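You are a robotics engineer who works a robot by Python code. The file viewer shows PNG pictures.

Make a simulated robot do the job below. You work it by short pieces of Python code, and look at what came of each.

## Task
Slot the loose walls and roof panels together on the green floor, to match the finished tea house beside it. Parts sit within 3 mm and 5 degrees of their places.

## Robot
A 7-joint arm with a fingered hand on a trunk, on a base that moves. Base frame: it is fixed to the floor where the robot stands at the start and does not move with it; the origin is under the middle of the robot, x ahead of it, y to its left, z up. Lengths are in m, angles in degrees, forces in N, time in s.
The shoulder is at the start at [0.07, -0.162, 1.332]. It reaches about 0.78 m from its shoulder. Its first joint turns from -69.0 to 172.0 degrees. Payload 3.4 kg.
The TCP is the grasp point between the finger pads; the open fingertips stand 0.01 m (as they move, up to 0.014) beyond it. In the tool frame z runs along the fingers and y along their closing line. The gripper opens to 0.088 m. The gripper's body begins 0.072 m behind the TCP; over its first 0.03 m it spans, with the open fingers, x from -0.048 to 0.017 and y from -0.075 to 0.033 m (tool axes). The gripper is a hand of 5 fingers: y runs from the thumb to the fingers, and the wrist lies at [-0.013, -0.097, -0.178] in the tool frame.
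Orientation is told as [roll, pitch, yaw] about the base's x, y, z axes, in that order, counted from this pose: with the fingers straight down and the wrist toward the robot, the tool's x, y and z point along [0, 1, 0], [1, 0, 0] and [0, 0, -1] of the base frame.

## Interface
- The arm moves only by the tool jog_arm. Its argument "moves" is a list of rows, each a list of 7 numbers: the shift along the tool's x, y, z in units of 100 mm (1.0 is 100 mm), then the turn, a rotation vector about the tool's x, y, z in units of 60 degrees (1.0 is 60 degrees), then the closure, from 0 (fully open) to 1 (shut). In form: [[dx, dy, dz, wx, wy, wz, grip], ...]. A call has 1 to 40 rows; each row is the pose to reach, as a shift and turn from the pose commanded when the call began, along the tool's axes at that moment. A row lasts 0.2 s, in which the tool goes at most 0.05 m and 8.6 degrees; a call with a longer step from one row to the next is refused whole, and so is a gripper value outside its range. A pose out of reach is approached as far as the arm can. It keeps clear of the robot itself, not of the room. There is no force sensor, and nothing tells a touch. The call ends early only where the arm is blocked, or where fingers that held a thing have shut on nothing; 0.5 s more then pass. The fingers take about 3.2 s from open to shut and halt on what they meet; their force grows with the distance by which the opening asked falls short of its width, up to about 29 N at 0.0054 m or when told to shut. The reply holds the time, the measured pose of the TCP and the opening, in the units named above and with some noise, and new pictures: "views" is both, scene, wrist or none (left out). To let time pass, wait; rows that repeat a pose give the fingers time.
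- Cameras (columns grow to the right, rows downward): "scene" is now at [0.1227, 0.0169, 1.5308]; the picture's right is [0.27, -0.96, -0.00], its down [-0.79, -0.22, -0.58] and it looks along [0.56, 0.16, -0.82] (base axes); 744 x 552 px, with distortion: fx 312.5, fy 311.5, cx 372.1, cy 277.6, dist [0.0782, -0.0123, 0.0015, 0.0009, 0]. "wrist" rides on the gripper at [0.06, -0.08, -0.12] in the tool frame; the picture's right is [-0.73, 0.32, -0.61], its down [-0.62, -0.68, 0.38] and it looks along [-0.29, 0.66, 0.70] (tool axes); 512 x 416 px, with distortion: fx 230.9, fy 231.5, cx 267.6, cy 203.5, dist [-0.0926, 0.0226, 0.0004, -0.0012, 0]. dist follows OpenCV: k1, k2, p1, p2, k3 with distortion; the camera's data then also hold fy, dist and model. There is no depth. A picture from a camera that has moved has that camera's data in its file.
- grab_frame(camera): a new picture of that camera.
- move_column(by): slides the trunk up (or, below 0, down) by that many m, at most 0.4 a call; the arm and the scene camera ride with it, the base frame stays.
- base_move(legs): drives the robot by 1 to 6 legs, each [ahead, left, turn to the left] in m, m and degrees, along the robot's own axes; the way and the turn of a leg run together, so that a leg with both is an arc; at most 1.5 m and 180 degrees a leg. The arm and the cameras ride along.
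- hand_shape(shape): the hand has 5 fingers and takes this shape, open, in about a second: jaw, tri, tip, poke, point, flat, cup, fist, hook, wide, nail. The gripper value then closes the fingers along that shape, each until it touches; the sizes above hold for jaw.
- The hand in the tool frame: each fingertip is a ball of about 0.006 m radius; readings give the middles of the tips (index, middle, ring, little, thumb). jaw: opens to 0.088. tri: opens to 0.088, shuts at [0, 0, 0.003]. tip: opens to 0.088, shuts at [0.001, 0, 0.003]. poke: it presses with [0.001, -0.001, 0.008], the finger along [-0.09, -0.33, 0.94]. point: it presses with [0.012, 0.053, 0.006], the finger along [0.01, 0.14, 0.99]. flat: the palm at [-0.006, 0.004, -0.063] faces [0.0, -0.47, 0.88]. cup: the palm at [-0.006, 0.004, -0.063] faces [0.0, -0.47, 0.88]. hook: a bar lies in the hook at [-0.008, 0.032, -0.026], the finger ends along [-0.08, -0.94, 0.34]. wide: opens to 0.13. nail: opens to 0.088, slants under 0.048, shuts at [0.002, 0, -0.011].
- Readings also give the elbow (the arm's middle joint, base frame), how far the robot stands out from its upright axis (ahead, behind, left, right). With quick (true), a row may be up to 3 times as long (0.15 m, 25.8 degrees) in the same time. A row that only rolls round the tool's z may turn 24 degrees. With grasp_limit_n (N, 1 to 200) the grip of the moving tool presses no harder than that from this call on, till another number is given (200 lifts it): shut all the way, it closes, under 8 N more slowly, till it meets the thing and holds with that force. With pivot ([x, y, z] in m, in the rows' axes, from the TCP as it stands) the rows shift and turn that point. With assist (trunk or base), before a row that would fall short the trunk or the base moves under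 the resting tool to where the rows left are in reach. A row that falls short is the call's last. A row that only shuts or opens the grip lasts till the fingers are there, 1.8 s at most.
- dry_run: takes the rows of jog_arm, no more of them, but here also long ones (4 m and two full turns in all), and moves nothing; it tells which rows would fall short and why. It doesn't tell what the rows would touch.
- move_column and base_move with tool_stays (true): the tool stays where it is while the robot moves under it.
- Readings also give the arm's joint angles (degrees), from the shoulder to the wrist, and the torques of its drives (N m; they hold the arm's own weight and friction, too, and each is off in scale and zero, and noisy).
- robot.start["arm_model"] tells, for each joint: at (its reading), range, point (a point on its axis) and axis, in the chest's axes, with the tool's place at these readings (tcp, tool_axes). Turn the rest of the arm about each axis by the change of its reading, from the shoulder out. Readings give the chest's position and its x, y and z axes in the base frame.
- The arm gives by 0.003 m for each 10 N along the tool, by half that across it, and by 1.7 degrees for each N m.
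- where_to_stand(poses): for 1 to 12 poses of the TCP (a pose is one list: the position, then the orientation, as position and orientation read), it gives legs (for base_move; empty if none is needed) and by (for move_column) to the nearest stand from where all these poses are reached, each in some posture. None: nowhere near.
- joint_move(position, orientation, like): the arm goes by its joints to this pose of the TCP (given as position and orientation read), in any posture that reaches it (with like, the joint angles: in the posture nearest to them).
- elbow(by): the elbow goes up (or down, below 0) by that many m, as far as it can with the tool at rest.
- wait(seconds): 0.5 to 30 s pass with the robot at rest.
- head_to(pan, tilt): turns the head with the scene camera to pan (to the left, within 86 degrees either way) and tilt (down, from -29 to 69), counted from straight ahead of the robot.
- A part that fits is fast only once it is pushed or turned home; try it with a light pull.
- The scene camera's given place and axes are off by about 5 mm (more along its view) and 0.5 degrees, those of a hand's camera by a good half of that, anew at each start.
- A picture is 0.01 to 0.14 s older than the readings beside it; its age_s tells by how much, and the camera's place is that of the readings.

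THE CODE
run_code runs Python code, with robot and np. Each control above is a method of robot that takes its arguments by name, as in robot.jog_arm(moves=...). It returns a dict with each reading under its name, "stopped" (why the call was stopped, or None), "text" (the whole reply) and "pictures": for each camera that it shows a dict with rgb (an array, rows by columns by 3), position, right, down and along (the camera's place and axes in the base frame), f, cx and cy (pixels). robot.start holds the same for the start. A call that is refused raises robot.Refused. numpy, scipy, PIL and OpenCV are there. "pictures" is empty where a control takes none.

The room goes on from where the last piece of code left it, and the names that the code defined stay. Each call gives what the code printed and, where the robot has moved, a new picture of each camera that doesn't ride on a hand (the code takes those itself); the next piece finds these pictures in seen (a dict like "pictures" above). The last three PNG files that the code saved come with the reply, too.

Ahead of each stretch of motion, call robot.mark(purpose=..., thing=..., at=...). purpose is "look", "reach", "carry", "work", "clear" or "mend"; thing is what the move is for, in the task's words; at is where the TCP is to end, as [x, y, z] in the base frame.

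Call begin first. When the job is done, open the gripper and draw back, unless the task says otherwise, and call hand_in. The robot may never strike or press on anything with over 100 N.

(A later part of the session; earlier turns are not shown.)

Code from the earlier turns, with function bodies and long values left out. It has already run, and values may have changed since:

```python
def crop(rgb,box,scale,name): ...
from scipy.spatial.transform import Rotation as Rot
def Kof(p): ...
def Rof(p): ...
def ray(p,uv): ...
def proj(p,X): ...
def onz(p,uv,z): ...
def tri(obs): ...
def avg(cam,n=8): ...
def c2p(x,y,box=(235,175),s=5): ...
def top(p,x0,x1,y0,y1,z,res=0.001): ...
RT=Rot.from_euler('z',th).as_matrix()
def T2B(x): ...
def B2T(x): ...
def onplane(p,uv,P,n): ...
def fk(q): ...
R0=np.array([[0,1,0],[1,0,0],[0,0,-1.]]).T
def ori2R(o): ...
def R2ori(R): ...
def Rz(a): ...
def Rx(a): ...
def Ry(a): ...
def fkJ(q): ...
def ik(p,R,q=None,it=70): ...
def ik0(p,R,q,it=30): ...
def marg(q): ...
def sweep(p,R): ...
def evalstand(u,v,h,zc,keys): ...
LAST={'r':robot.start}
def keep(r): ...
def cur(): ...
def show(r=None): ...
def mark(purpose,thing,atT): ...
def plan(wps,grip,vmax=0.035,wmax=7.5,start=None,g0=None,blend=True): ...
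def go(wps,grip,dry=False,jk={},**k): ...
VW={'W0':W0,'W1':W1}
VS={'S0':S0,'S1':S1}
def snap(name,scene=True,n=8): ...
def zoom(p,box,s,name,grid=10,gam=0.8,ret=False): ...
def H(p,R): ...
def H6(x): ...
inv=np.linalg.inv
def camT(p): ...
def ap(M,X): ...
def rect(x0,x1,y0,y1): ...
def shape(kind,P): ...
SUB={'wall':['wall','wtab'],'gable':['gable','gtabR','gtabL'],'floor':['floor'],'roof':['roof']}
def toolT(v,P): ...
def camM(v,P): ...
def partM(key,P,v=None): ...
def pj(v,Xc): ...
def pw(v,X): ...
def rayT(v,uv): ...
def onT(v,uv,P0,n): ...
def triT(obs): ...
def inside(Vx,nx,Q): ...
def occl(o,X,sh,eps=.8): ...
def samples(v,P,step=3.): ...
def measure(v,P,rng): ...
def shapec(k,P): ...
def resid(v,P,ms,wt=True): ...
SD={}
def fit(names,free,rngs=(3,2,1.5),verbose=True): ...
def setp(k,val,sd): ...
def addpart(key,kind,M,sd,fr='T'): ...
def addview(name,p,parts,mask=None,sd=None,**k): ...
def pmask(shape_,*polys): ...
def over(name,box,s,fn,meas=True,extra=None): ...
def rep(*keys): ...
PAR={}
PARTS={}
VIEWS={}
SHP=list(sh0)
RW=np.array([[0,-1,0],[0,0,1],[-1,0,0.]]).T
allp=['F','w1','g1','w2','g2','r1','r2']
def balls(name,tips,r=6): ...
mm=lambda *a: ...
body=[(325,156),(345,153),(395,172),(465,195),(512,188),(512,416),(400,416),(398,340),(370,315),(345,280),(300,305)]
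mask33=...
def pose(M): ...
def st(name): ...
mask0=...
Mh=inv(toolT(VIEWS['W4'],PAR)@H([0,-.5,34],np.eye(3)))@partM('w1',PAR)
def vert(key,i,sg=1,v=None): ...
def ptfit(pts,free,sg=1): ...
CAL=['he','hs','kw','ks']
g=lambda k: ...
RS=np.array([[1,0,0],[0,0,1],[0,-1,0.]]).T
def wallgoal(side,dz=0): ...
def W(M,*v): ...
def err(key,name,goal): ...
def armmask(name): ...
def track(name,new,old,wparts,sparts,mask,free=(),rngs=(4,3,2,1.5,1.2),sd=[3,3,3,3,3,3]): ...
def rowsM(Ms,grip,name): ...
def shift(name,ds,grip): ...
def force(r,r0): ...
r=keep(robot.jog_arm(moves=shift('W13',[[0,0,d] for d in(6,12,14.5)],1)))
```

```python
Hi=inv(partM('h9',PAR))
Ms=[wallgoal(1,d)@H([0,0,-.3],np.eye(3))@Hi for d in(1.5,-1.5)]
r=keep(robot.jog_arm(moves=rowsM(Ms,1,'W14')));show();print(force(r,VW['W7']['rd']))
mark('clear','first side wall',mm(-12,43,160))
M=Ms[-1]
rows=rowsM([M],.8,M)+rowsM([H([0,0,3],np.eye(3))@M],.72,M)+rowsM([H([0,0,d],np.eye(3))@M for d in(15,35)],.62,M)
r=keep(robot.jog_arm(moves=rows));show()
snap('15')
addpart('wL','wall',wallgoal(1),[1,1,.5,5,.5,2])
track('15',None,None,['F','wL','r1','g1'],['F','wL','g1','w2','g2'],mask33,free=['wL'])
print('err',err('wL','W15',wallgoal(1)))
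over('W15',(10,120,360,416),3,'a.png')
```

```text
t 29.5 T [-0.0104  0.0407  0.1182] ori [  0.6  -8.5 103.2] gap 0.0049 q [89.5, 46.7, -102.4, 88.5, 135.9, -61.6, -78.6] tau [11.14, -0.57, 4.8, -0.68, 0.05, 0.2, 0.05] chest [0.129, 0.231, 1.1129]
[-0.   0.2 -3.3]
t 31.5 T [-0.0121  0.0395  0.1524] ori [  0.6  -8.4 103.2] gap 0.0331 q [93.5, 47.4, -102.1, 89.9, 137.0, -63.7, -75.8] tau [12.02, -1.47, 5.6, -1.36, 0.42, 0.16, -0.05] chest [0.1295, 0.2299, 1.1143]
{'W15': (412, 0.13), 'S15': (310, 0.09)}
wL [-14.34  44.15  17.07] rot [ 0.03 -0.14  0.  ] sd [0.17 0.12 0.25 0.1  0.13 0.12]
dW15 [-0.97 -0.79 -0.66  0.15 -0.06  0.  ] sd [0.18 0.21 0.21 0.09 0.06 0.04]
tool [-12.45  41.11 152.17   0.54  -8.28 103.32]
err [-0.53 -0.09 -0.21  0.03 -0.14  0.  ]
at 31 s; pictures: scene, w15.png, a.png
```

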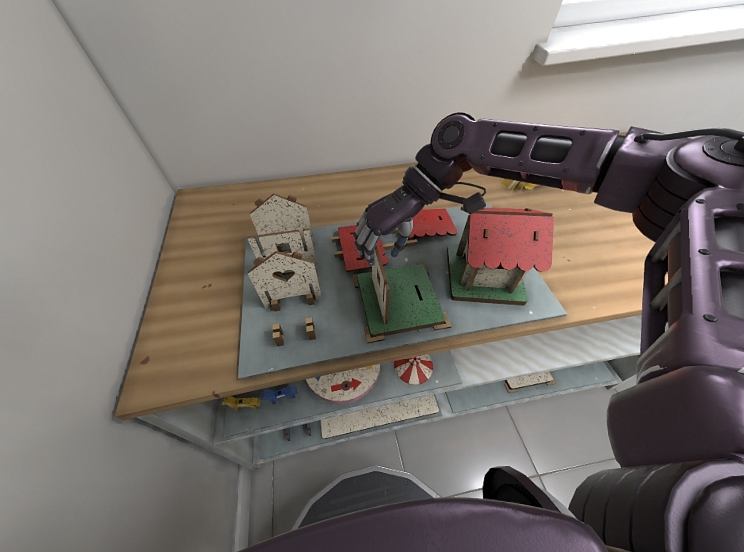

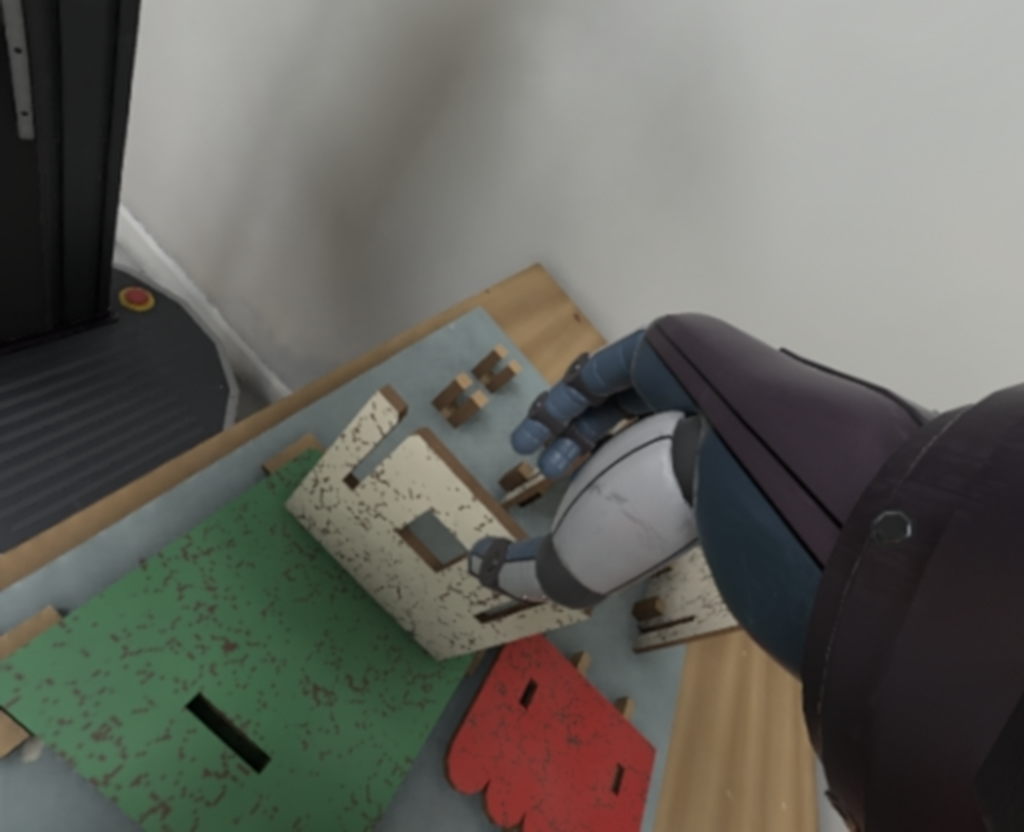

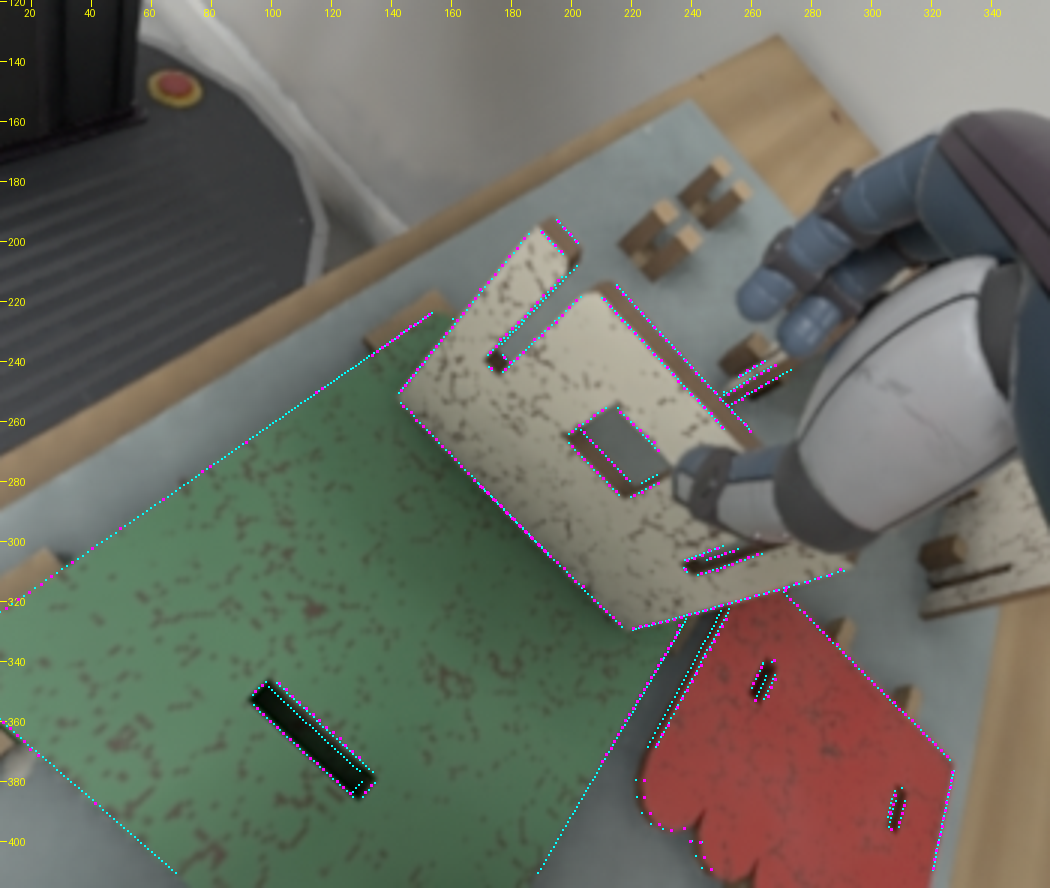

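```python
mark('reach','second side wall',mm(106.5,218,115))
keep(robot.hand_shape(shape='tri'));print(LAST['r']['fingertips'])
wp=[(mm(10,75,190),Rz(85)@R0),(mm(100,208,190),Rz(5)@R0),(mm(106.5,218,150),Rz(-.3)@R0,.025)]
go(wp,.62,g0=0,dry=True,start=st('W15'))
go(wp,.62,g0=0,start=st('W15'));print(LAST['r']['fingertips'])
snap('16')
track('16',None,None,['F','wL','r1','g1','w2','g2'],['F','wL','g1'],mask33)
over('W16',(60,80,400,416),3,'a.png',extra=balls('W16',LAST['r']['fingertips']))
```

```text
[[0.0072, 0.0485, 0.0011], [-0.0076, 0.0488, 0.0031], [-0.0208, -0.0065, -0.0431], [-0.0305, -0.0085, -0.0483], [0.0005, -0.0498, 0.0011]]
17 every row is in reach
fingertips at the last pose, as now bent (base frame): [[0.73, 0.452, 0.913], [0.733, 0.438, 0.912], [0.682, 0.412, 0.961], [0.683, 0.402, 0.966], [0.634, 0.423, 0.914]]
t 37.0 T [0.1074 0.216  0.1487] ori [ 0.1  0.2 -0.6] gap 0.0343 q [105.6, 3.8, -117.7, 79.9, 71.3, -59.5, 86.8] tau [13.67, 0.48, 4.36, -3.05, -0.59, 0.21, -0.05] chest [0.1289, 0.2304, 1.1124]
[[0.0074, 0.023, 0.003], [-0.0072, 0.0227, 0.0025], [-0.0213, -0.0057, -0.0465], [-0.0314, -0.0073, -0.052], [0.0, -0.0231, 0.0022]]
{'W16': (414, 0.22), 'S16': (228, 0.11)}
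dW16 [ 0.55 -0.78  0.08 -0.15  0.14 -0.2 ] sd [0.1  0.04 0.11 0.04 0.04 0.03]
tool [106.16 216.14 150.09   0.18   0.15  -0.45]
at 37 s; pictures: scene, w16.png, a.png
```

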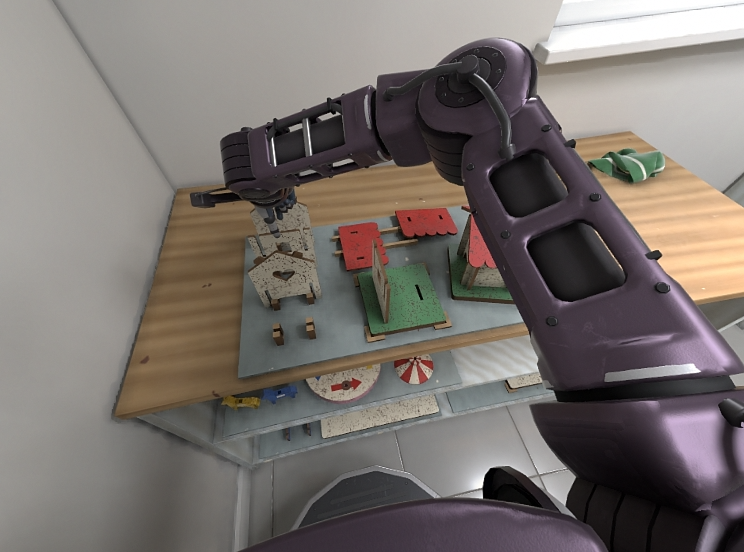

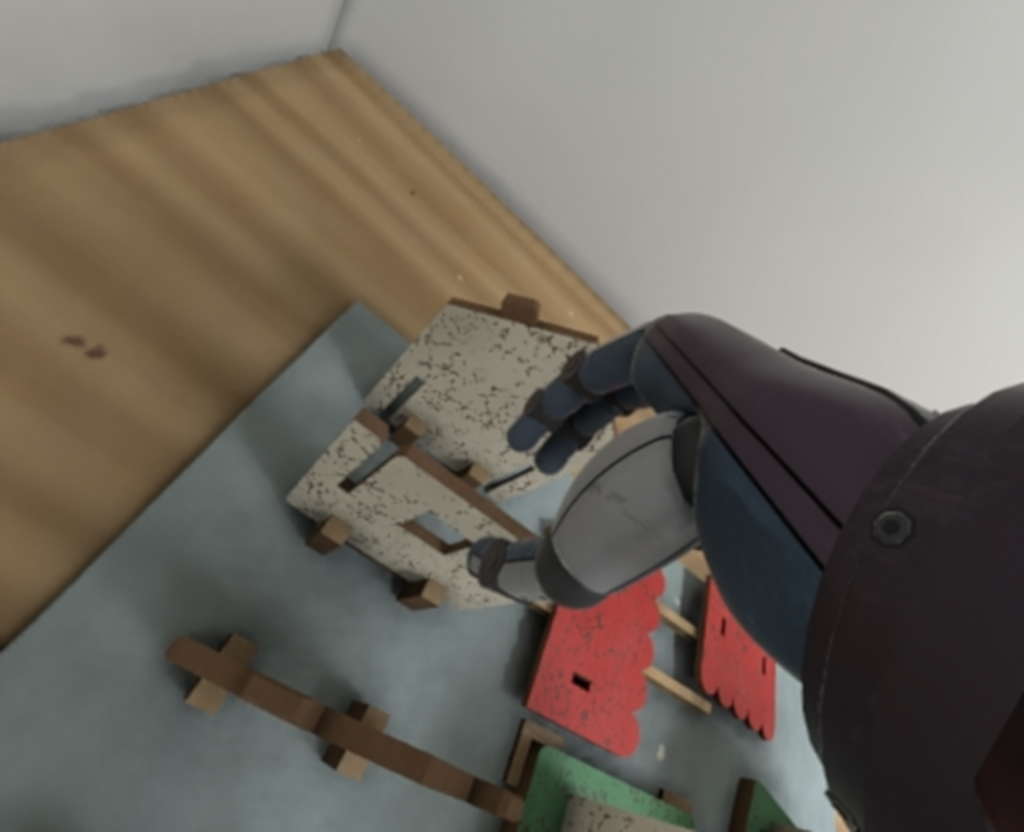

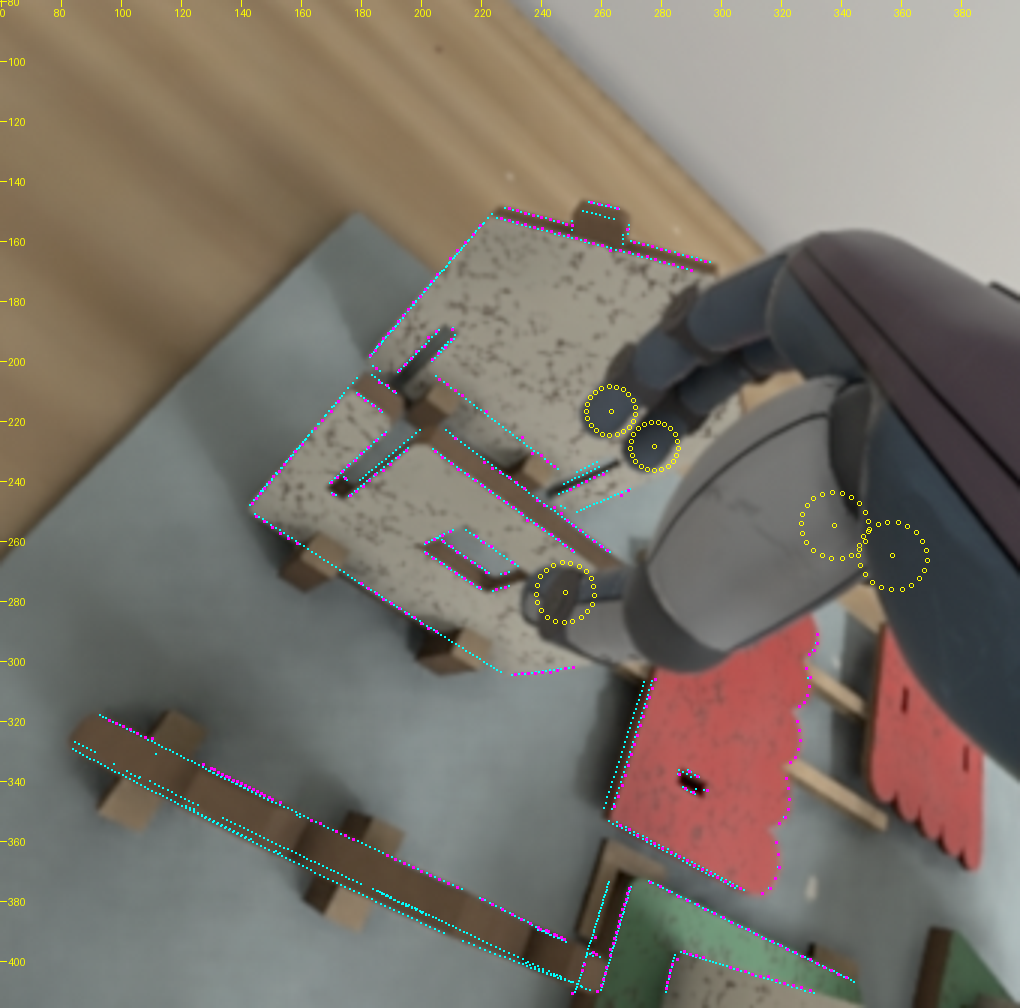

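```python
rows=plan([(mm(106.6,217,116),Rz(-.3)@R0)],.78,g0=.62,start=st('W16'),vmax=.015)
rows+=[rows[-1][:6]+[1.0]]
keep(robot.jog_arm(moves=rows));show();print(LAST['r']['fingertips'])
assert 0.002<LAST['r']['finger_gap']<0.01
mark('carry','second side wall',mm(-14,-39,121))
keep(robot.jog_arm(moves=[[0,0,-d,0,0,0,1] for d in(.08,.22,.38,.46)]));show();print(LAST['r']['fingertips'])
snap('17')
```

```text
t 39.7 T [0.1085 0.2187 0.117 ] ori [ 0.1  0.1 -0.5] gap 0.0 q [99.7, 3.9, -116.1, 78.7, 65.0, -60.0, 88.2] tau [14.54, 0.61, 4.64, -2.24, -0.46, 0.09, 0.0] chest [0.1292, 0.2305, 1.1127]
[[0.0074, 0.0045, 0.0031], [-0.0078, 0.0058, 0.0026], [-0.021, -0.0063, -0.0505], [-0.03, -0.0071, -0.0544], [0.0004, -0.0066, 0.0014]]
Traceback (most recent call last):
  File "code30", line 5, in <module>
    assert 0.002<LAST['r']['finger_gap']<0.01
           ^^^^^^^^^^^^^^^^^^^^^^^^^^^^^^^^^^
AssertionError
at 40 s; pictures: scene
```

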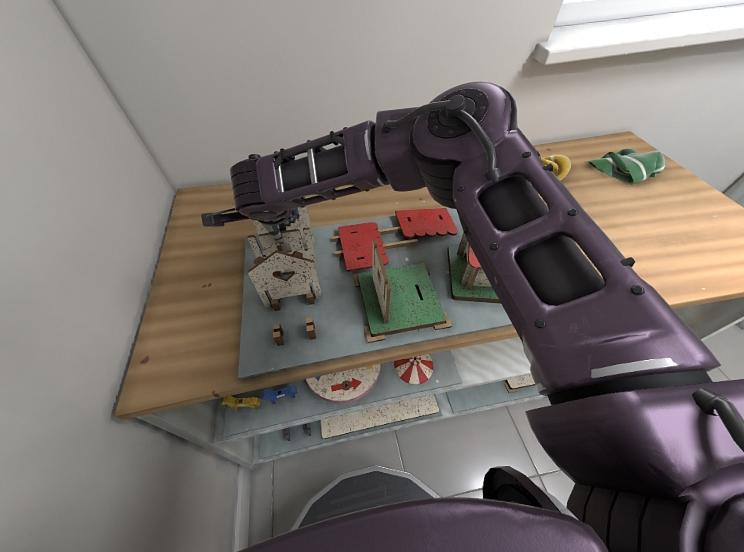

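```python
snap('17');print(LAST['r']['text'])
zoom(VW['W17'],(180,160,340,310),7,'a.png');zoom(VS['S17'],(240,195,330,275),10,'b.png')
```

```text
time: 39.7
position: [0.6837, 0.4362, 0.882]
orientation: [0.1, 0.1, 12.7]
finger_gap: 0.0
shape: tri
fingertips: [[0.0074, 0.0045, 0.0031], [-0.0078, 0.0058, 0.0026], [-0.021, -0.0063, -0.0505], [-0.03, -0.0071, -0.0544], [0.0004, -0.0066, 0.0014]]
joint angles: [99.7, 3.9, -116.1, 78.7, 65.0, -60.0, 88.2]
joint torques: [14.54, 0.61, 4.64, -2.24, -0.46, 0.09, 0.0]
elbow: [0.5314, 0.1613, 1.1525]
joints allow a turn about the tool's z of: [50.0, -100.0]
trunk travel left (down, up): [-0.598, 0.342]
robot x, y, heading: [0.1276, 0.2351, 12.9]
stands out: [0.628, 0.261, 0.261, 0.261]
chest position: [0.1292, 0.2305, 1.1127]
chest axes: [[0.9746, 0.2238, -0.0013], [-0.2238, 0.9746, 0.0006], [0.0015, -0.0003, 1.0]]
head pan, tilt: [-12.0, 52.0]
at 40 s; pictures: w17.png, a.png, b.png
```

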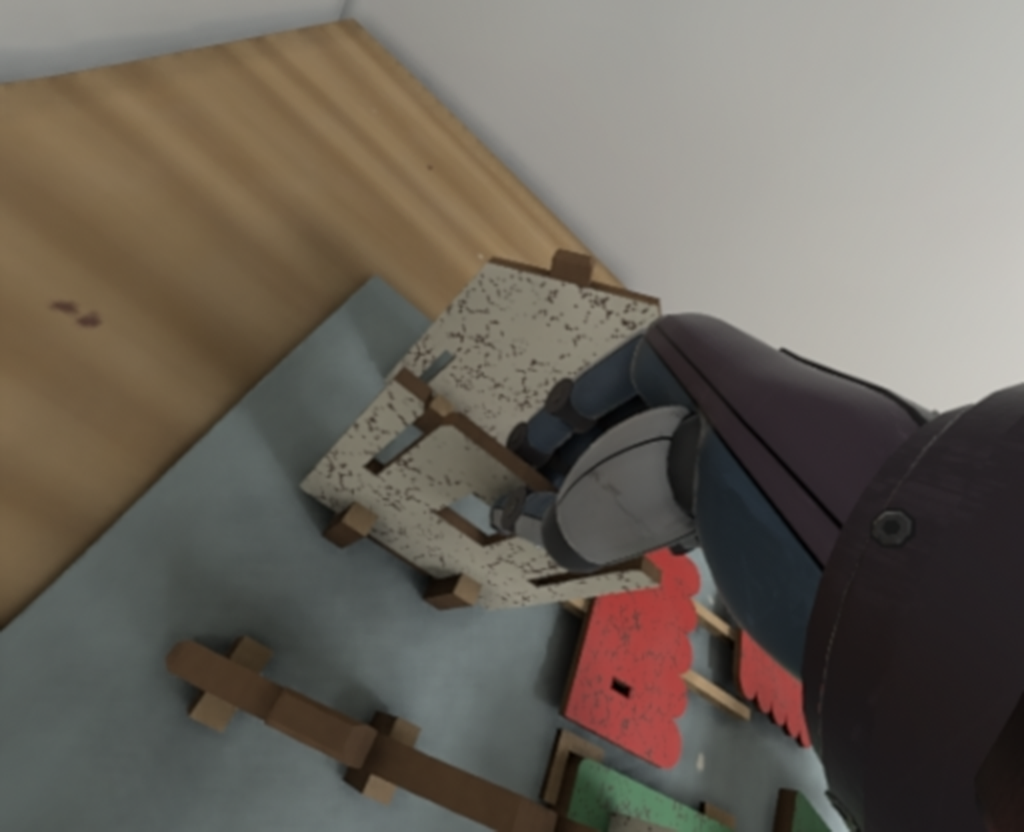

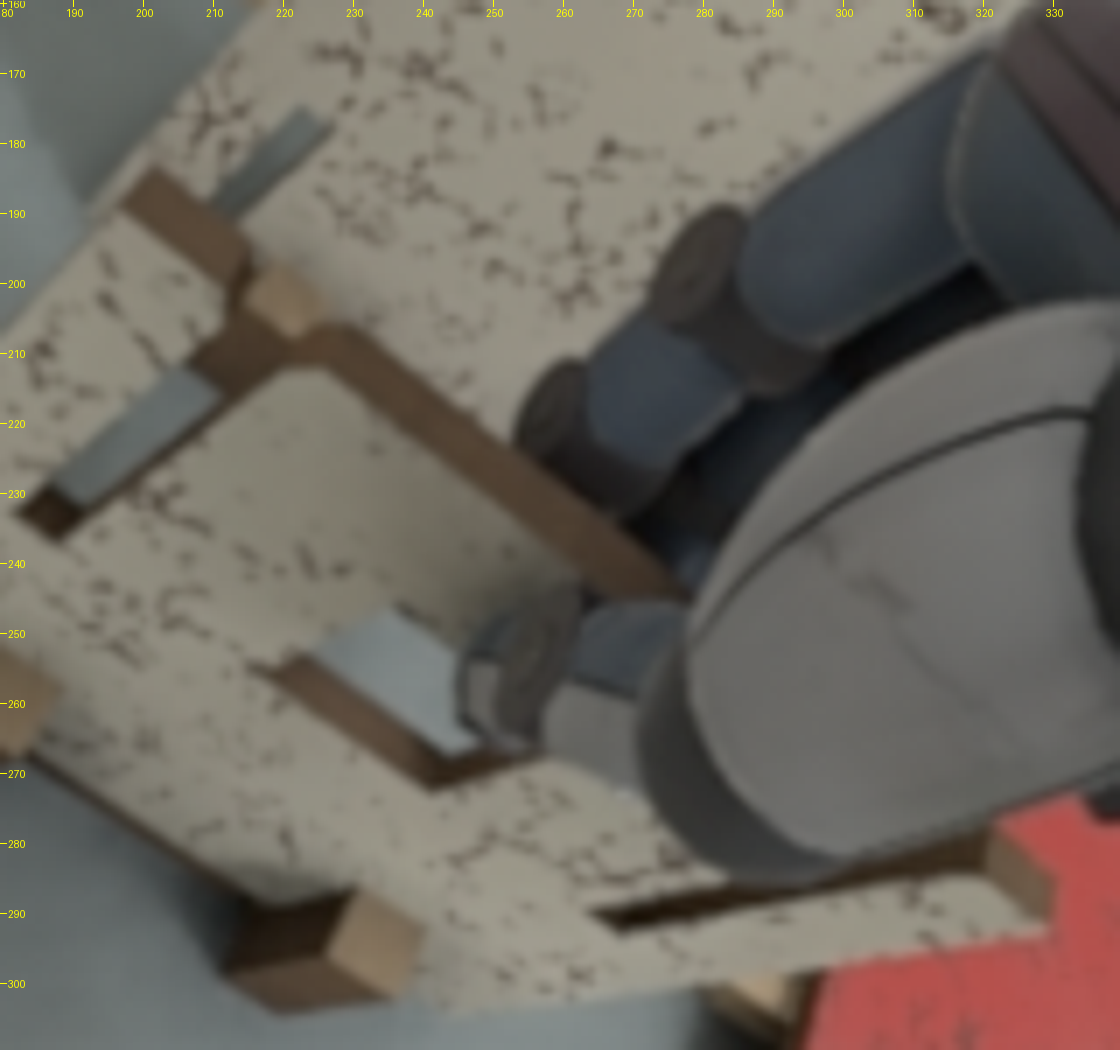

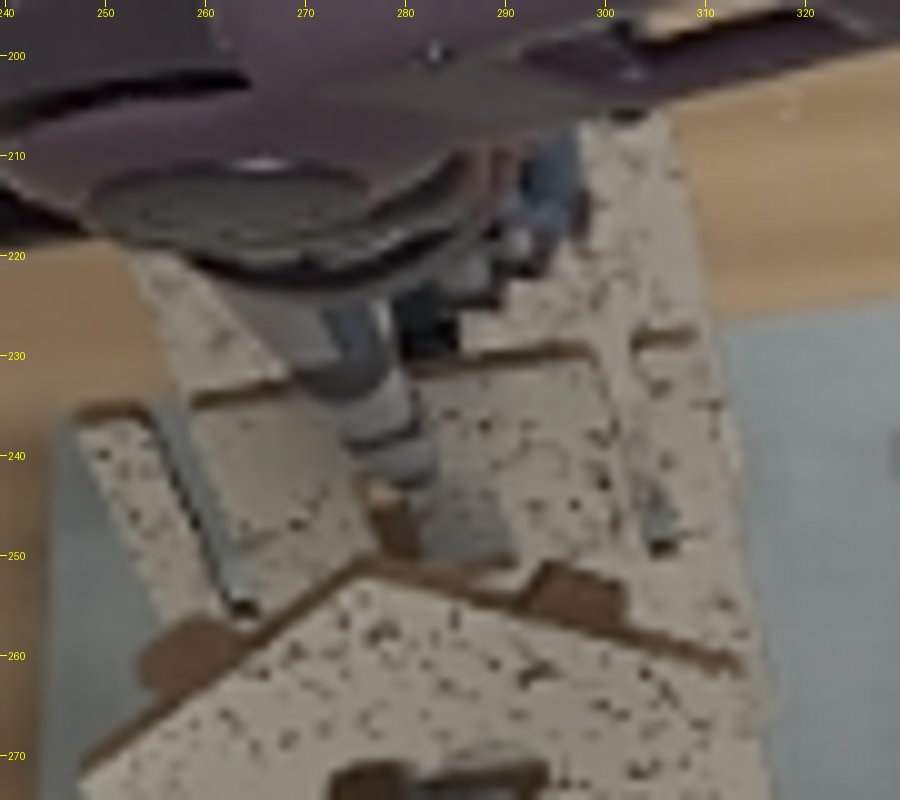

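```python
mark('carry','second side wall',mm(-14,-39,121))
keep(robot.jog_arm(moves=[[0,0,-d,0,0,0,1] for d in(.08,.22,.38,.46)]));show();print(LAST['r']['fingertips'])
snap('18')
mask0=pmask((416,512),[(252,214),(280,188),(315,164)]+body[:-1]+[(345,268),(292,287),(275,284),(268,274),(246,266),(243,250),(258,241),(278,243),(255,228)])
addpart('k0','wall',H([-1,-.5,105],Mh[:3,:3]),[3]*6,'tool')
track('18','k1','k0',['F','wL','r1','g2'],['F','wL','g1','g2'],mask0,rngs=(8,6,4,3,2,1.5,1.2),sd=[5,10,5,8,5,5])
over('W18',(100,120,360,350),4,'a.png',extra=balls('W18',LAST['r']['fingertips']))
```

```text
t 41.0 T [0.1083 0.2162 0.1611] ori [ 0.1  0.2 -0.5] gap 0.0002 q [103.9, 5.2, -112.5, 79.5, 69.5, -63.4, 84.1] tau [14.51, -0.01, 5.0, -2.75, -0.53, 0.14, -0.04] chest [0.1291, 0.2304, 1.1127]
[[0.0074, 0.0045, 0.0031], [-0.0078, 0.0058, 0.0026], [-0.0203, -0.0042, -0.055], [-0.0299, -0.0039, -0.0588], [0.0004, -0.0066, 0.0014]]
{'W18': (398, 0.14), 'S18': (291, 0.09)}
k1 [ -2.17  -4.72 104.15] rot [ 2.01 -0.73  0.54] sd [0.14 0.1  0.23 0.07 0.1  0.1 ]
dW18 [-0.83  1.05 -0.23 -0.04  0.01 -0.16] sd [0.2  0.28 0.22 0.09 0.07 0.06]
tool [108.09 216.44 161.56   0.13   0.22  -0.36]
at 41 s; pictures: scene, w18.png, a.png
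```

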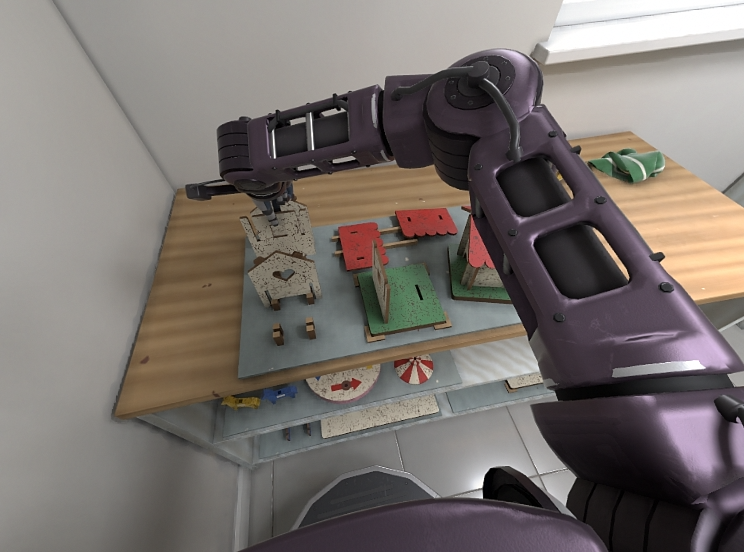

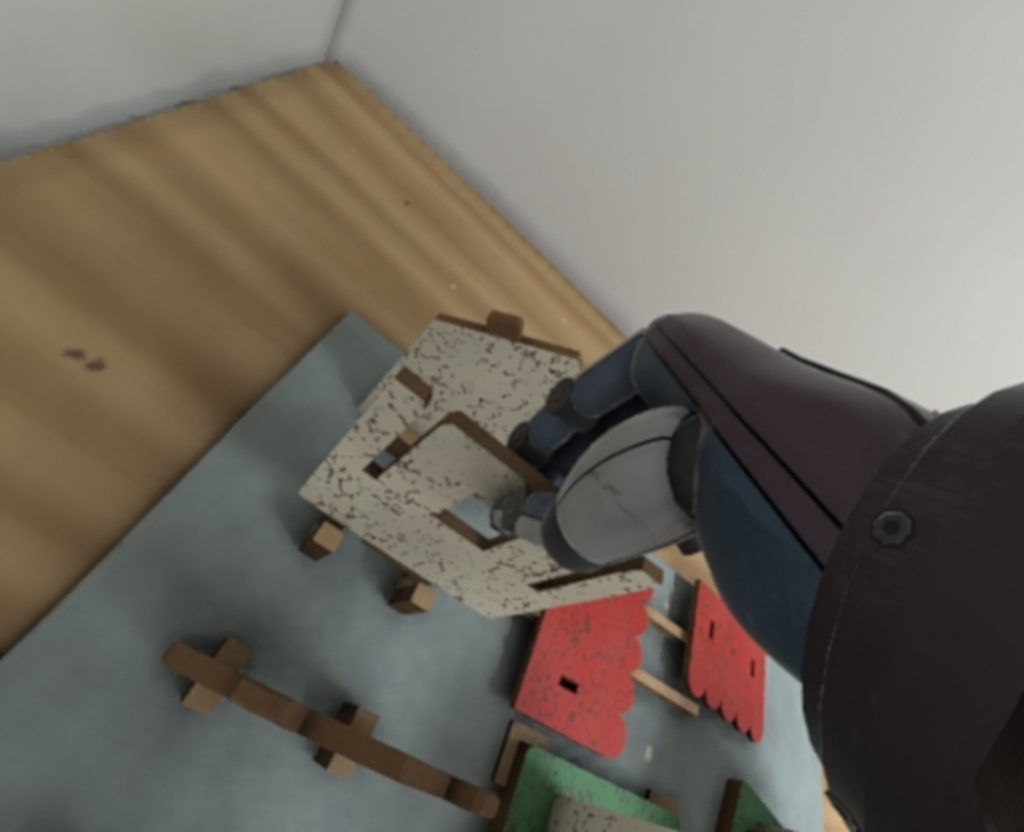

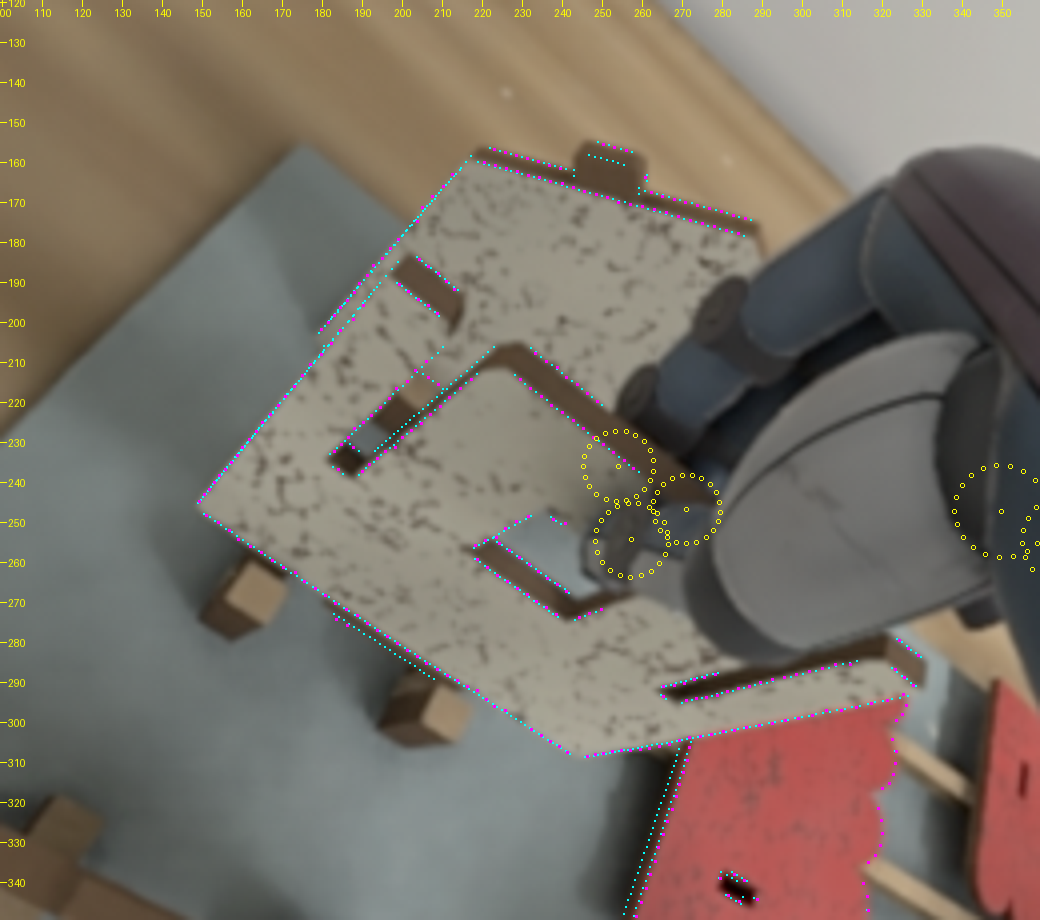

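```python
from scipy.spatial import cKDTree
def slope(): return np.degrees(np.arctan2(g('Ga')-g('Ge'),g('Gw')/2))
def wallL(side,dz=0): return H([0,side*g('ss')/2,g('Ft')/2+dz],RS)
def gableL(side,dz=0): return H([side*g('ws')/2,0,g('Ft')/2+dz],RW)
def roofL(side,dn=0):  # side -1: right (-v), +1: left
    M=H([0,0,g('Ft')/2+g('Ga')],Rx(slope()))@H([0,g('rs')-g('gs'),g('Rt')/2+dn],np.eye(3))
    return M if side<0 else H([0,0,0],Rz(180))@M
MM=H([22,-199,10],Rz(-16.6+90))
mp={'mF':('floor',np.eye(4)),'mwa':('wall',wallL(1)),'mwb':('wall',wallL(-1)),'mga':('gable',gableL(1)),'mgb':('gable',gableL(-1)),'mra':('roof',roofL(1)),'mrb':('roof',roofL(-1))}
addpart('mra','roof',MM@roofL(1),[15,15,10,2,2,5])
ptfit([('mra',1,'W1',(169,286.5)),('mra',0,'W1',(267,395.5)),('mra',1,'S0',c2p(880,274)),('mra',0,'S0',c2p(1153,336))],['mra'])
VIEWS['S0']['mask']=None
for n in('W1','W2','W3','S0','S1','S3','S6'): VIEWS[n]['parts']+=['mra']
fit(['W1','W2','W3','S0','S1','S3','S6'],['mra'],rngs=(4,3,2,1.5))
MM=partM('mra',PAR)@inv(roofL(1));print(MM)
yaw=np.degrees(np.arctan2(MM[1,0],MM[0,0]));rp=(partM('mra',PAR)@inv(roofL(1))@H([0,0,160],np.eye(3)))[:3,3];MM=H([rp[0],rp[1],10.1],Rz(yaw))
for k,(kind,L) in mp.items(): addpart(k,kind,MM@L,[2,2,3,1,1,1])
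for n in('W1','W2','W3','S0','S1','S3','S6','W4'): VIEWS[n]['parts']=[k for k in VIEWS[n]['parts'] if k not in mp]+list(mp)
vs=['W1','W2','W3','S0','S1','S3','W4','S4','W6','S6','W7','S7','W15','S15','W16','S16','W18','S18']
for n in('W16','W18'):VIEWS[n]['parts']+=['r2']
fit(['W1','W2','W3','S0','S1','S3','S6','W4'],list(mp),rngs=(3,2))
fit(vs,allp+['h1','h2','wL','k1']+list(mp)+SHP+CAL+['d'+n for n in vs],rngs=(1.5,1.2))
rep(*allp,'wL','k1',*CAL);print({k:float(round(PAR[k][0],1)) for k in SHP},slope())
for k,(kind,L) in mp.items():
    D=inv(partM('mF',PAR))@partM(k,PAR);print(k,(D[:3,3]-L[:3,3]).round(1),Rot.from_matrix(D[:3,:3]@L[:3,:3].T).as_rotvec(degrees=True).round(1),SD[k].round(1))
rep('mF')
over('W3',(240,270,430,416),6,'a.png');over('W1',(70,230,290,416),5,'b.png')
```

```text
[0.1 0.4 0.4 0.8]
{'W1': (477, 0.09), 'W2': (761, 0.08), 'W3': (740, 0.08), 'S0': (363, 0.09), 'S1': (484, 0.09), 'S3': (513, 0.09), 'S6': (367, 0.09)}
[[   0.2912   -0.9567    0.0052   11.7068]
 [   0.9567    0.2912    0.001  -197.9171]
 [  -0.0025    0.0047    1.       12.1157]
 [   0.        0.        0.        1.    ]]
{'W1': (600, 0.1), 'W2': (932, 0.08), 'W3': (918, 0.09), 'S0': (454, 0.09), 'S1': (633, 0.09), 'S3': (663, 0.09), 'S6': (472, 0.09), 'W4': (505, 0.17)}
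{'W1': (594, 0.1), 'W2': (904, 0.11), 'W3': (886, 0.11), 'S0': (456, 0.08), 'S1': (631, 0.08), 'S3': (653, 0.08), 'W4': (498, 0.14), 'S4': (225, 0.08), 'W6': (456, 0.1), 'S6': (463, 0.08), 'W7': (456, 0.11), 'S7': (300, 0.07), 'W15': (410, 0.11), 'S15': (312, 0.07), 'W16': (457, 0.14), 'S16': (228, 0.08), 'W18': (446, 0.13), 'S18': (293, 0.08)}
F [-14.38   2.54   9.78] rot [-0.02 -0.01 -0.12] sd [0.26 0.25 0.52 0.05 0.05 0.08]
w1 [-53.84 217.22  11.88] rot [-0.03 -0.04 -0.14] sd [0.34 0.36 0.59 0.12 0.08 0.1 ]
g1 [ 26.02 217.18   4.48] rot [ 0.02  0.   -0.15] sd [0.35 0.34 0.89 0.09 0.1  0.09]
w2 [105.96 216.91  11.56] rot [-0.02 -0.07 -0.25] sd [0.38 0.37 0.57 0.12 0.13 0.13]
g2 [185.9  216.77   4.58] rot [ 0.02 -0.12 -0.14] sd [0.48 0.42 0.93 0.12 0.14 0.19]
r1 [143.17  97.73  17.35] rot [ 0.08  0.12 -0.1 ] sd [0.33 0.31 0.55 0.08 0.08 0.1 ]
r2 [ 238.38 -122.36   12.02] rot [6.54 0.28 5.2 ] sd [0.5  0.49 0.68 0.14 0.23 0.21]
wL [-14.6   44.22  17.21] rot [ 0.05 -0.15  0.12] sd [0.27 0.26 0.45 0.09 0.12 0.12]
k1 [ -2.2   -5.11 104.27] rot [ 2.05 -0.73  0.44] sd [0.29 0.28 0.57 0.1  0.12 0.13]
he [-0.21  0.11 -1.2   0.03 -0.18  0.07] sd [0.51 0.42 0.62 0.09 0.08 0.06]
hs [-1.59  7.05 -6.19 -0.08 -0.21 -0.09] sd [0.86 0.89 1.41 0.1  0.08 0.07]
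kw [-0.01  0.   -0.83 -0.3   0.04  0.08] sd [0.15 0.06 0.39 0.32 0.06 0.03]
ks [ 0.17  0.03 -0.44 -0.33  0.06  0.01] sd [0.22 0.07 0.36 0.51 0.21 0.02]
{'FL': 149.8, 'FW': 149.4, 'Ft': 14.6, 'sl': 40.3, 'ss': 83.5, 'sw': 6.4, 'Ww': 115.9, 'Hw': 114.8, 'ws': 83.8, 'wsw': 6.5, 'wsd': 57.2, 'tw': 40.1, 'th': 9.3, 'tt': 4.5, 'ch': 2.0, 'wiw': 25.9, 'wi0': 60.0, 'wi1': 89.5, 't': 6.0, 'Gw': 115.9, 'gsw': 6.5, 'gsd': 55.8, 'Ge': 112.7, 'Ga': 153.4, 'gs': 36.1, 'gtw': 15.8, 'gth': 10.2, 'gtt': 5.9, 'Rl': 139.4, 'Rw': 96.6, 'rs': 35.2, 'rhw': 7.3, 'rhl': 16.8, 'Rt': 5.8, 'gm': 23.7} 35.09254062367102
mF [ 0. -0.  0.] [-0. -0.  0.] [0.4 0.5 0.7 0.2 0.3 0.1]
mwa [-0.6 -0.6 -0.2] [0.2 0.3 0.2] [0.5 0.7 0.9 0.7 0.3 0.3]
mwb [-0.4 -0.   0.1] [ 0.2  0.2 -0. ] [1.4 1.4 3.  0.9 0.9 0.9]
mga [ 0.  -0.1  1.9] [ 0.6 -0.1 -0. ] [0.6 0.6 0.9 0.3 0.4 0.3]
mgb [-0.8 -0.9  1.8] [ 0.3  0.2 -0.1] [0.6 1.  1.9 0.6 0.5 0.8]
mra [ 0.1 -0.9  2.4] [ 0.5  0.3 -0. ] [0.4 0.4 0.6 0.1 0.2 0.1]
mrb [-0.  -1.   2.4] [0.2 0.  0.1] [0.4 0.4 0.7 0.2 0.1 0.1]
mF [  12.23 -197.38    9.73] rot [-0.02 -0.33  0.12] sd [0.4  0.47 0.67 0.19 0.29 0.14]
at 41 s; pictures: a.png, b.png
```

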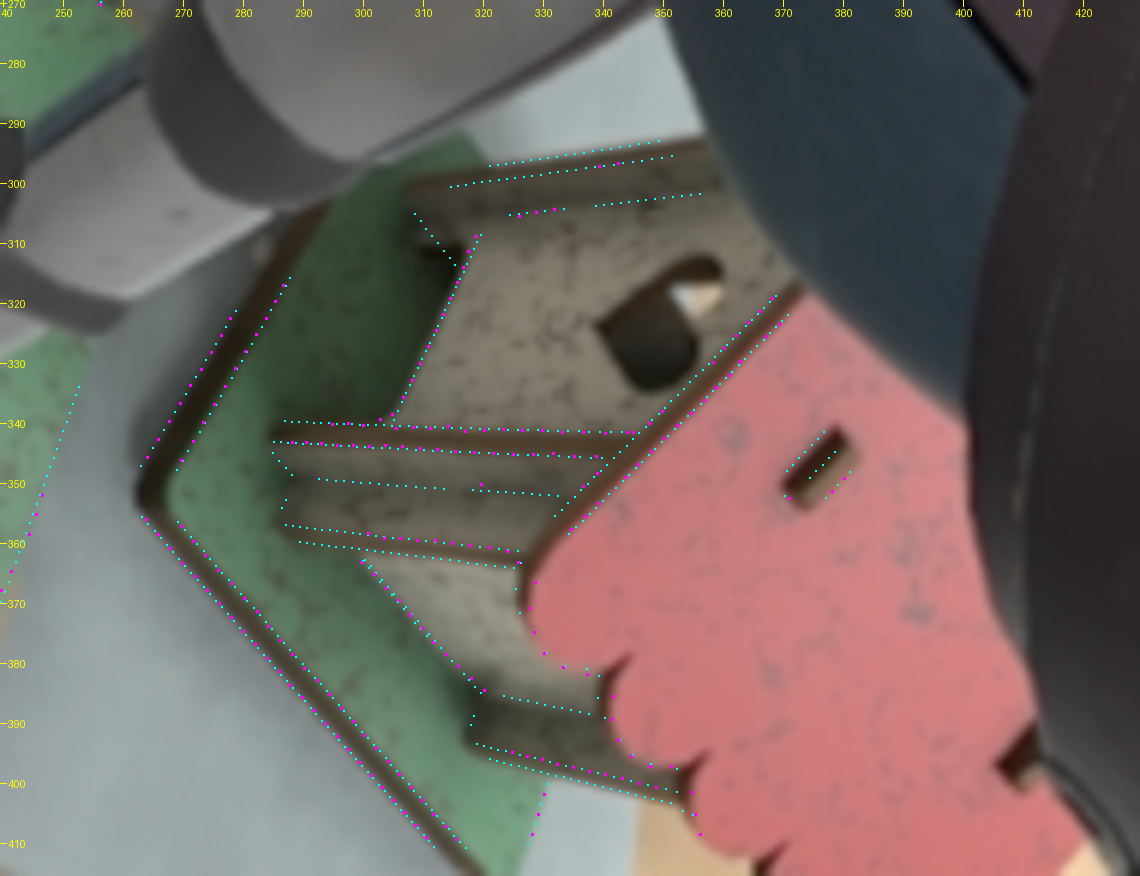

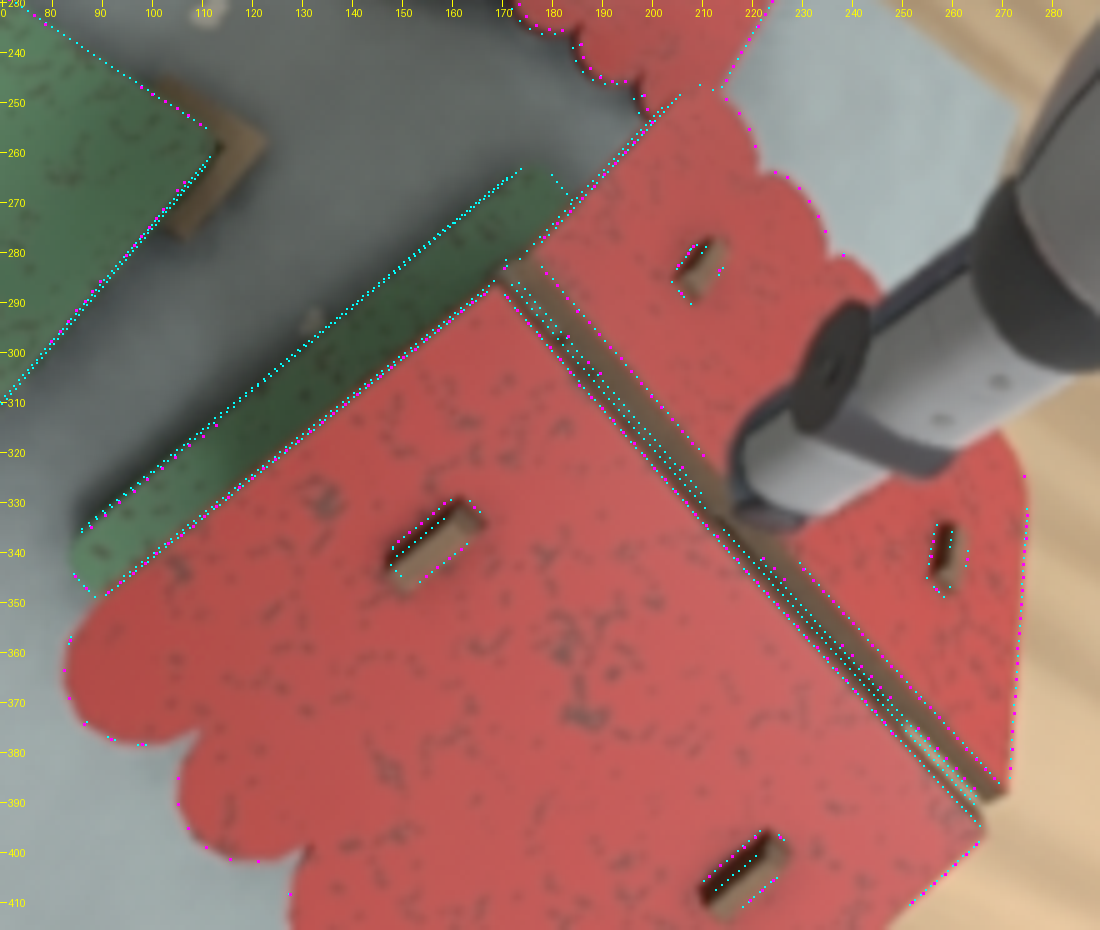

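```python
for k in('gsd','Ge','Ga','gm'):PAR[k][0]+=2
for k in('g1','g2','mga','mgb'):PAR[k][2]-=2
def cloud(kind,step=3):
    out=[]
    for k in SUB[kind]:
        Vx,nx,fl,t=shape(k,PAR);lo=Vx.min(0);hi=Vx.max(0)
        G=np.array(np.meshgrid(np.arange(lo[0],hi[0],step*1.5),np.arange(lo[1],hi[1],step*1.5))).reshape(2,-1).T;G=G[inside(Vx,nx,G)]
        E=np.vstack([np.linspace(Vx[i],Vx[nx[i]],int(np.linalg.norm(Vx[nx[i]]-Vx[i])/step)+2) for i in range(len(Vx))]);G=np.vstack([G,E])
        out+=[np.c_[G,np.full(len(G),z)] for z in(-t/2,t/2)]
    return np.vstack(out)
CL={k:cloud(k) for k in SUB}
def handballs(tips=None):
    tips=np.array(tips if tips is not None else LAST['r']['fingertips'])*1000
    segs=[('f%d'%i,t,[t[0],(30 if i<4 else -28)+t[1]*.4,-40],6,9) for i,t in enumerate(tips)]
    segs+=[('palm',[-14,20,-65],[-13,-64,-134],30,36),('wrist',[-13,-64,-134],[-13,-97,-178],36,42),('thumbbase',[0,-35,-45],[0,-30,-85],14,18),('cam',[62,-82,-124],[10,-70,-140],22,15)]
    return [(n,np.linspace(a,b,8),np.linspace(r0,r1,8)) for n,a,b,r0,r1 in segs]
def clear(Ms,obs,held=None,tips=None):
    res={};hb=handballs(tips)
    for k in obs:
        tr=cKDTree(ap(partM(k,PAR),CL[PARTS[k][0]]))
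        for j,M in enumerate(Ms):
            c=[(float((tr.query(ap(M,X))[0]-r).min()),n,j) for n,X,r in hb]
            if held: c.append((float(tr.query(ap(M@partM(held,PAR),CL[PARTS[held][0]][::3]),distance_upper_bound=60)[0].min()),'held',j))
            res[k]=min(c+[res.get(k,(1e9,))])
    print({k:(round(v[0]),*v[1:]) for k,v in res.items() if v[0]<45})
def rows2M(rows,M0,sub=2):
    R=np.vstack([np.zeros(7),rows]);R=np.array([np.interp(np.arange(0,len(R)-.99,1/sub),np.arange(len(R)),R[:,k]) for k in range(7)]).T
    return [M0@H6(np.r_[r[:3]*100,r[3:6]*60]) for r in R]
tM=lambda n:toolT(VIEWS[n],PAR)
Tg=wallgoal(-1,15)@inv(partM('k1',PAR));print(pose(Tg))
wp=[(mm(118,90,163),Rz(12)@R0),(mm(120,-10,163),Rz(62)@R0),(mm(90,-38,160),Rz(86)@R0),W(H([0,0,15],np.eye(3))@Tg),W(Tg,.012)]
rows=plan(wp,1,start=st('W18'));clear(rows2M(rows,tM('W18')),['g1','g2','wL','r1','mra','mrb','F'],'k1');print(robot.dry_run(moves=rows)['text'])
```

```text
[-15.16 -37.73 136.48   0.83  -2.    90.2 ]
{'wL': (28, 'held', 19), 'r1': (29, 'held', 9), 'mra': (40, 'thumbbase', 38), 'F': (6, 'held', 38)}
every row is in reach
fingertips at the last pose, as now bent (base frame): [[0.614, 0.162, 0.9], [0.629, 0.167, 0.9], [0.645, 0.159, 0.957], [0.654, 0.161, 0.961], [0.624, 0.152, 0.9]]
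at 41 s; pictures: scene
```

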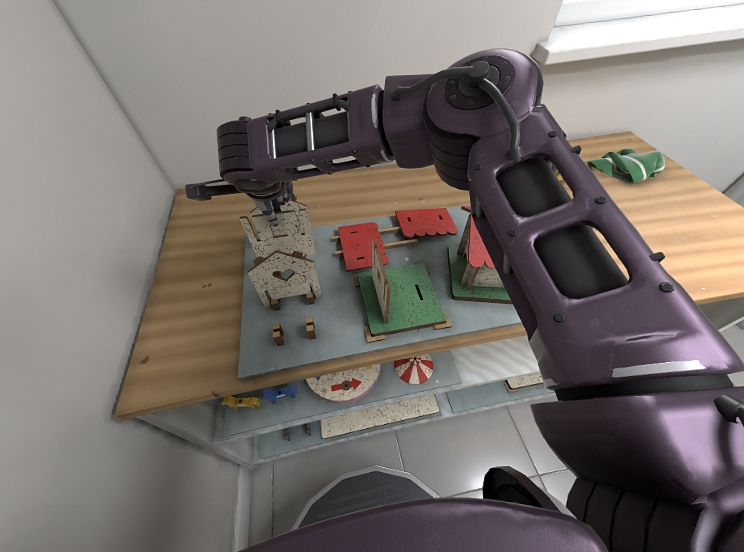

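```python
keep(robot.jog_arm(moves=rows));show()
snap('19')
track('19','k2','k1',['F','wL','r1','g1','g2'],['F','wL','g1','g2'],mask0)
print('err',err('k2','W19',wallgoal(-1)))
over('W19',(60,120,380,416),4,'a.png')
```

```text
t 45.1 T [-0.0127 -0.0371  0.1369] ori [ 0.6 -1.7 90.1] gap 0.0002 q [88.6, 59.0, -94.6, 94.9, 123.3, -64.4, -64.0] tau [10.49, -0.63, 5.84, -1.2, 0.33, 0.24, -0.04] chest [0.1303, 0.2303, 1.1114]
{'W19': (526, 0.12), 'S19': (339, 0.08)}
k2 [ -2.22  -6.13 104.1 ] rot [ 0.54 -0.03 -0.04] sd [0.13 0.09 0.19 0.06 0.09 0.08]
dW19 [ 0.27  1.12  0.68 -0.13 -0.09  0.03] sd [0.12 0.16 0.12 0.07 0.04 0.04]
tool [-14.59 -35.63 137.12   0.44  -1.78  90.19]
err [ 1.3   0.69 15.8  -0.75 -0.42  0.01]
at 45 s; pictures: scene, w19.png, a.png
```

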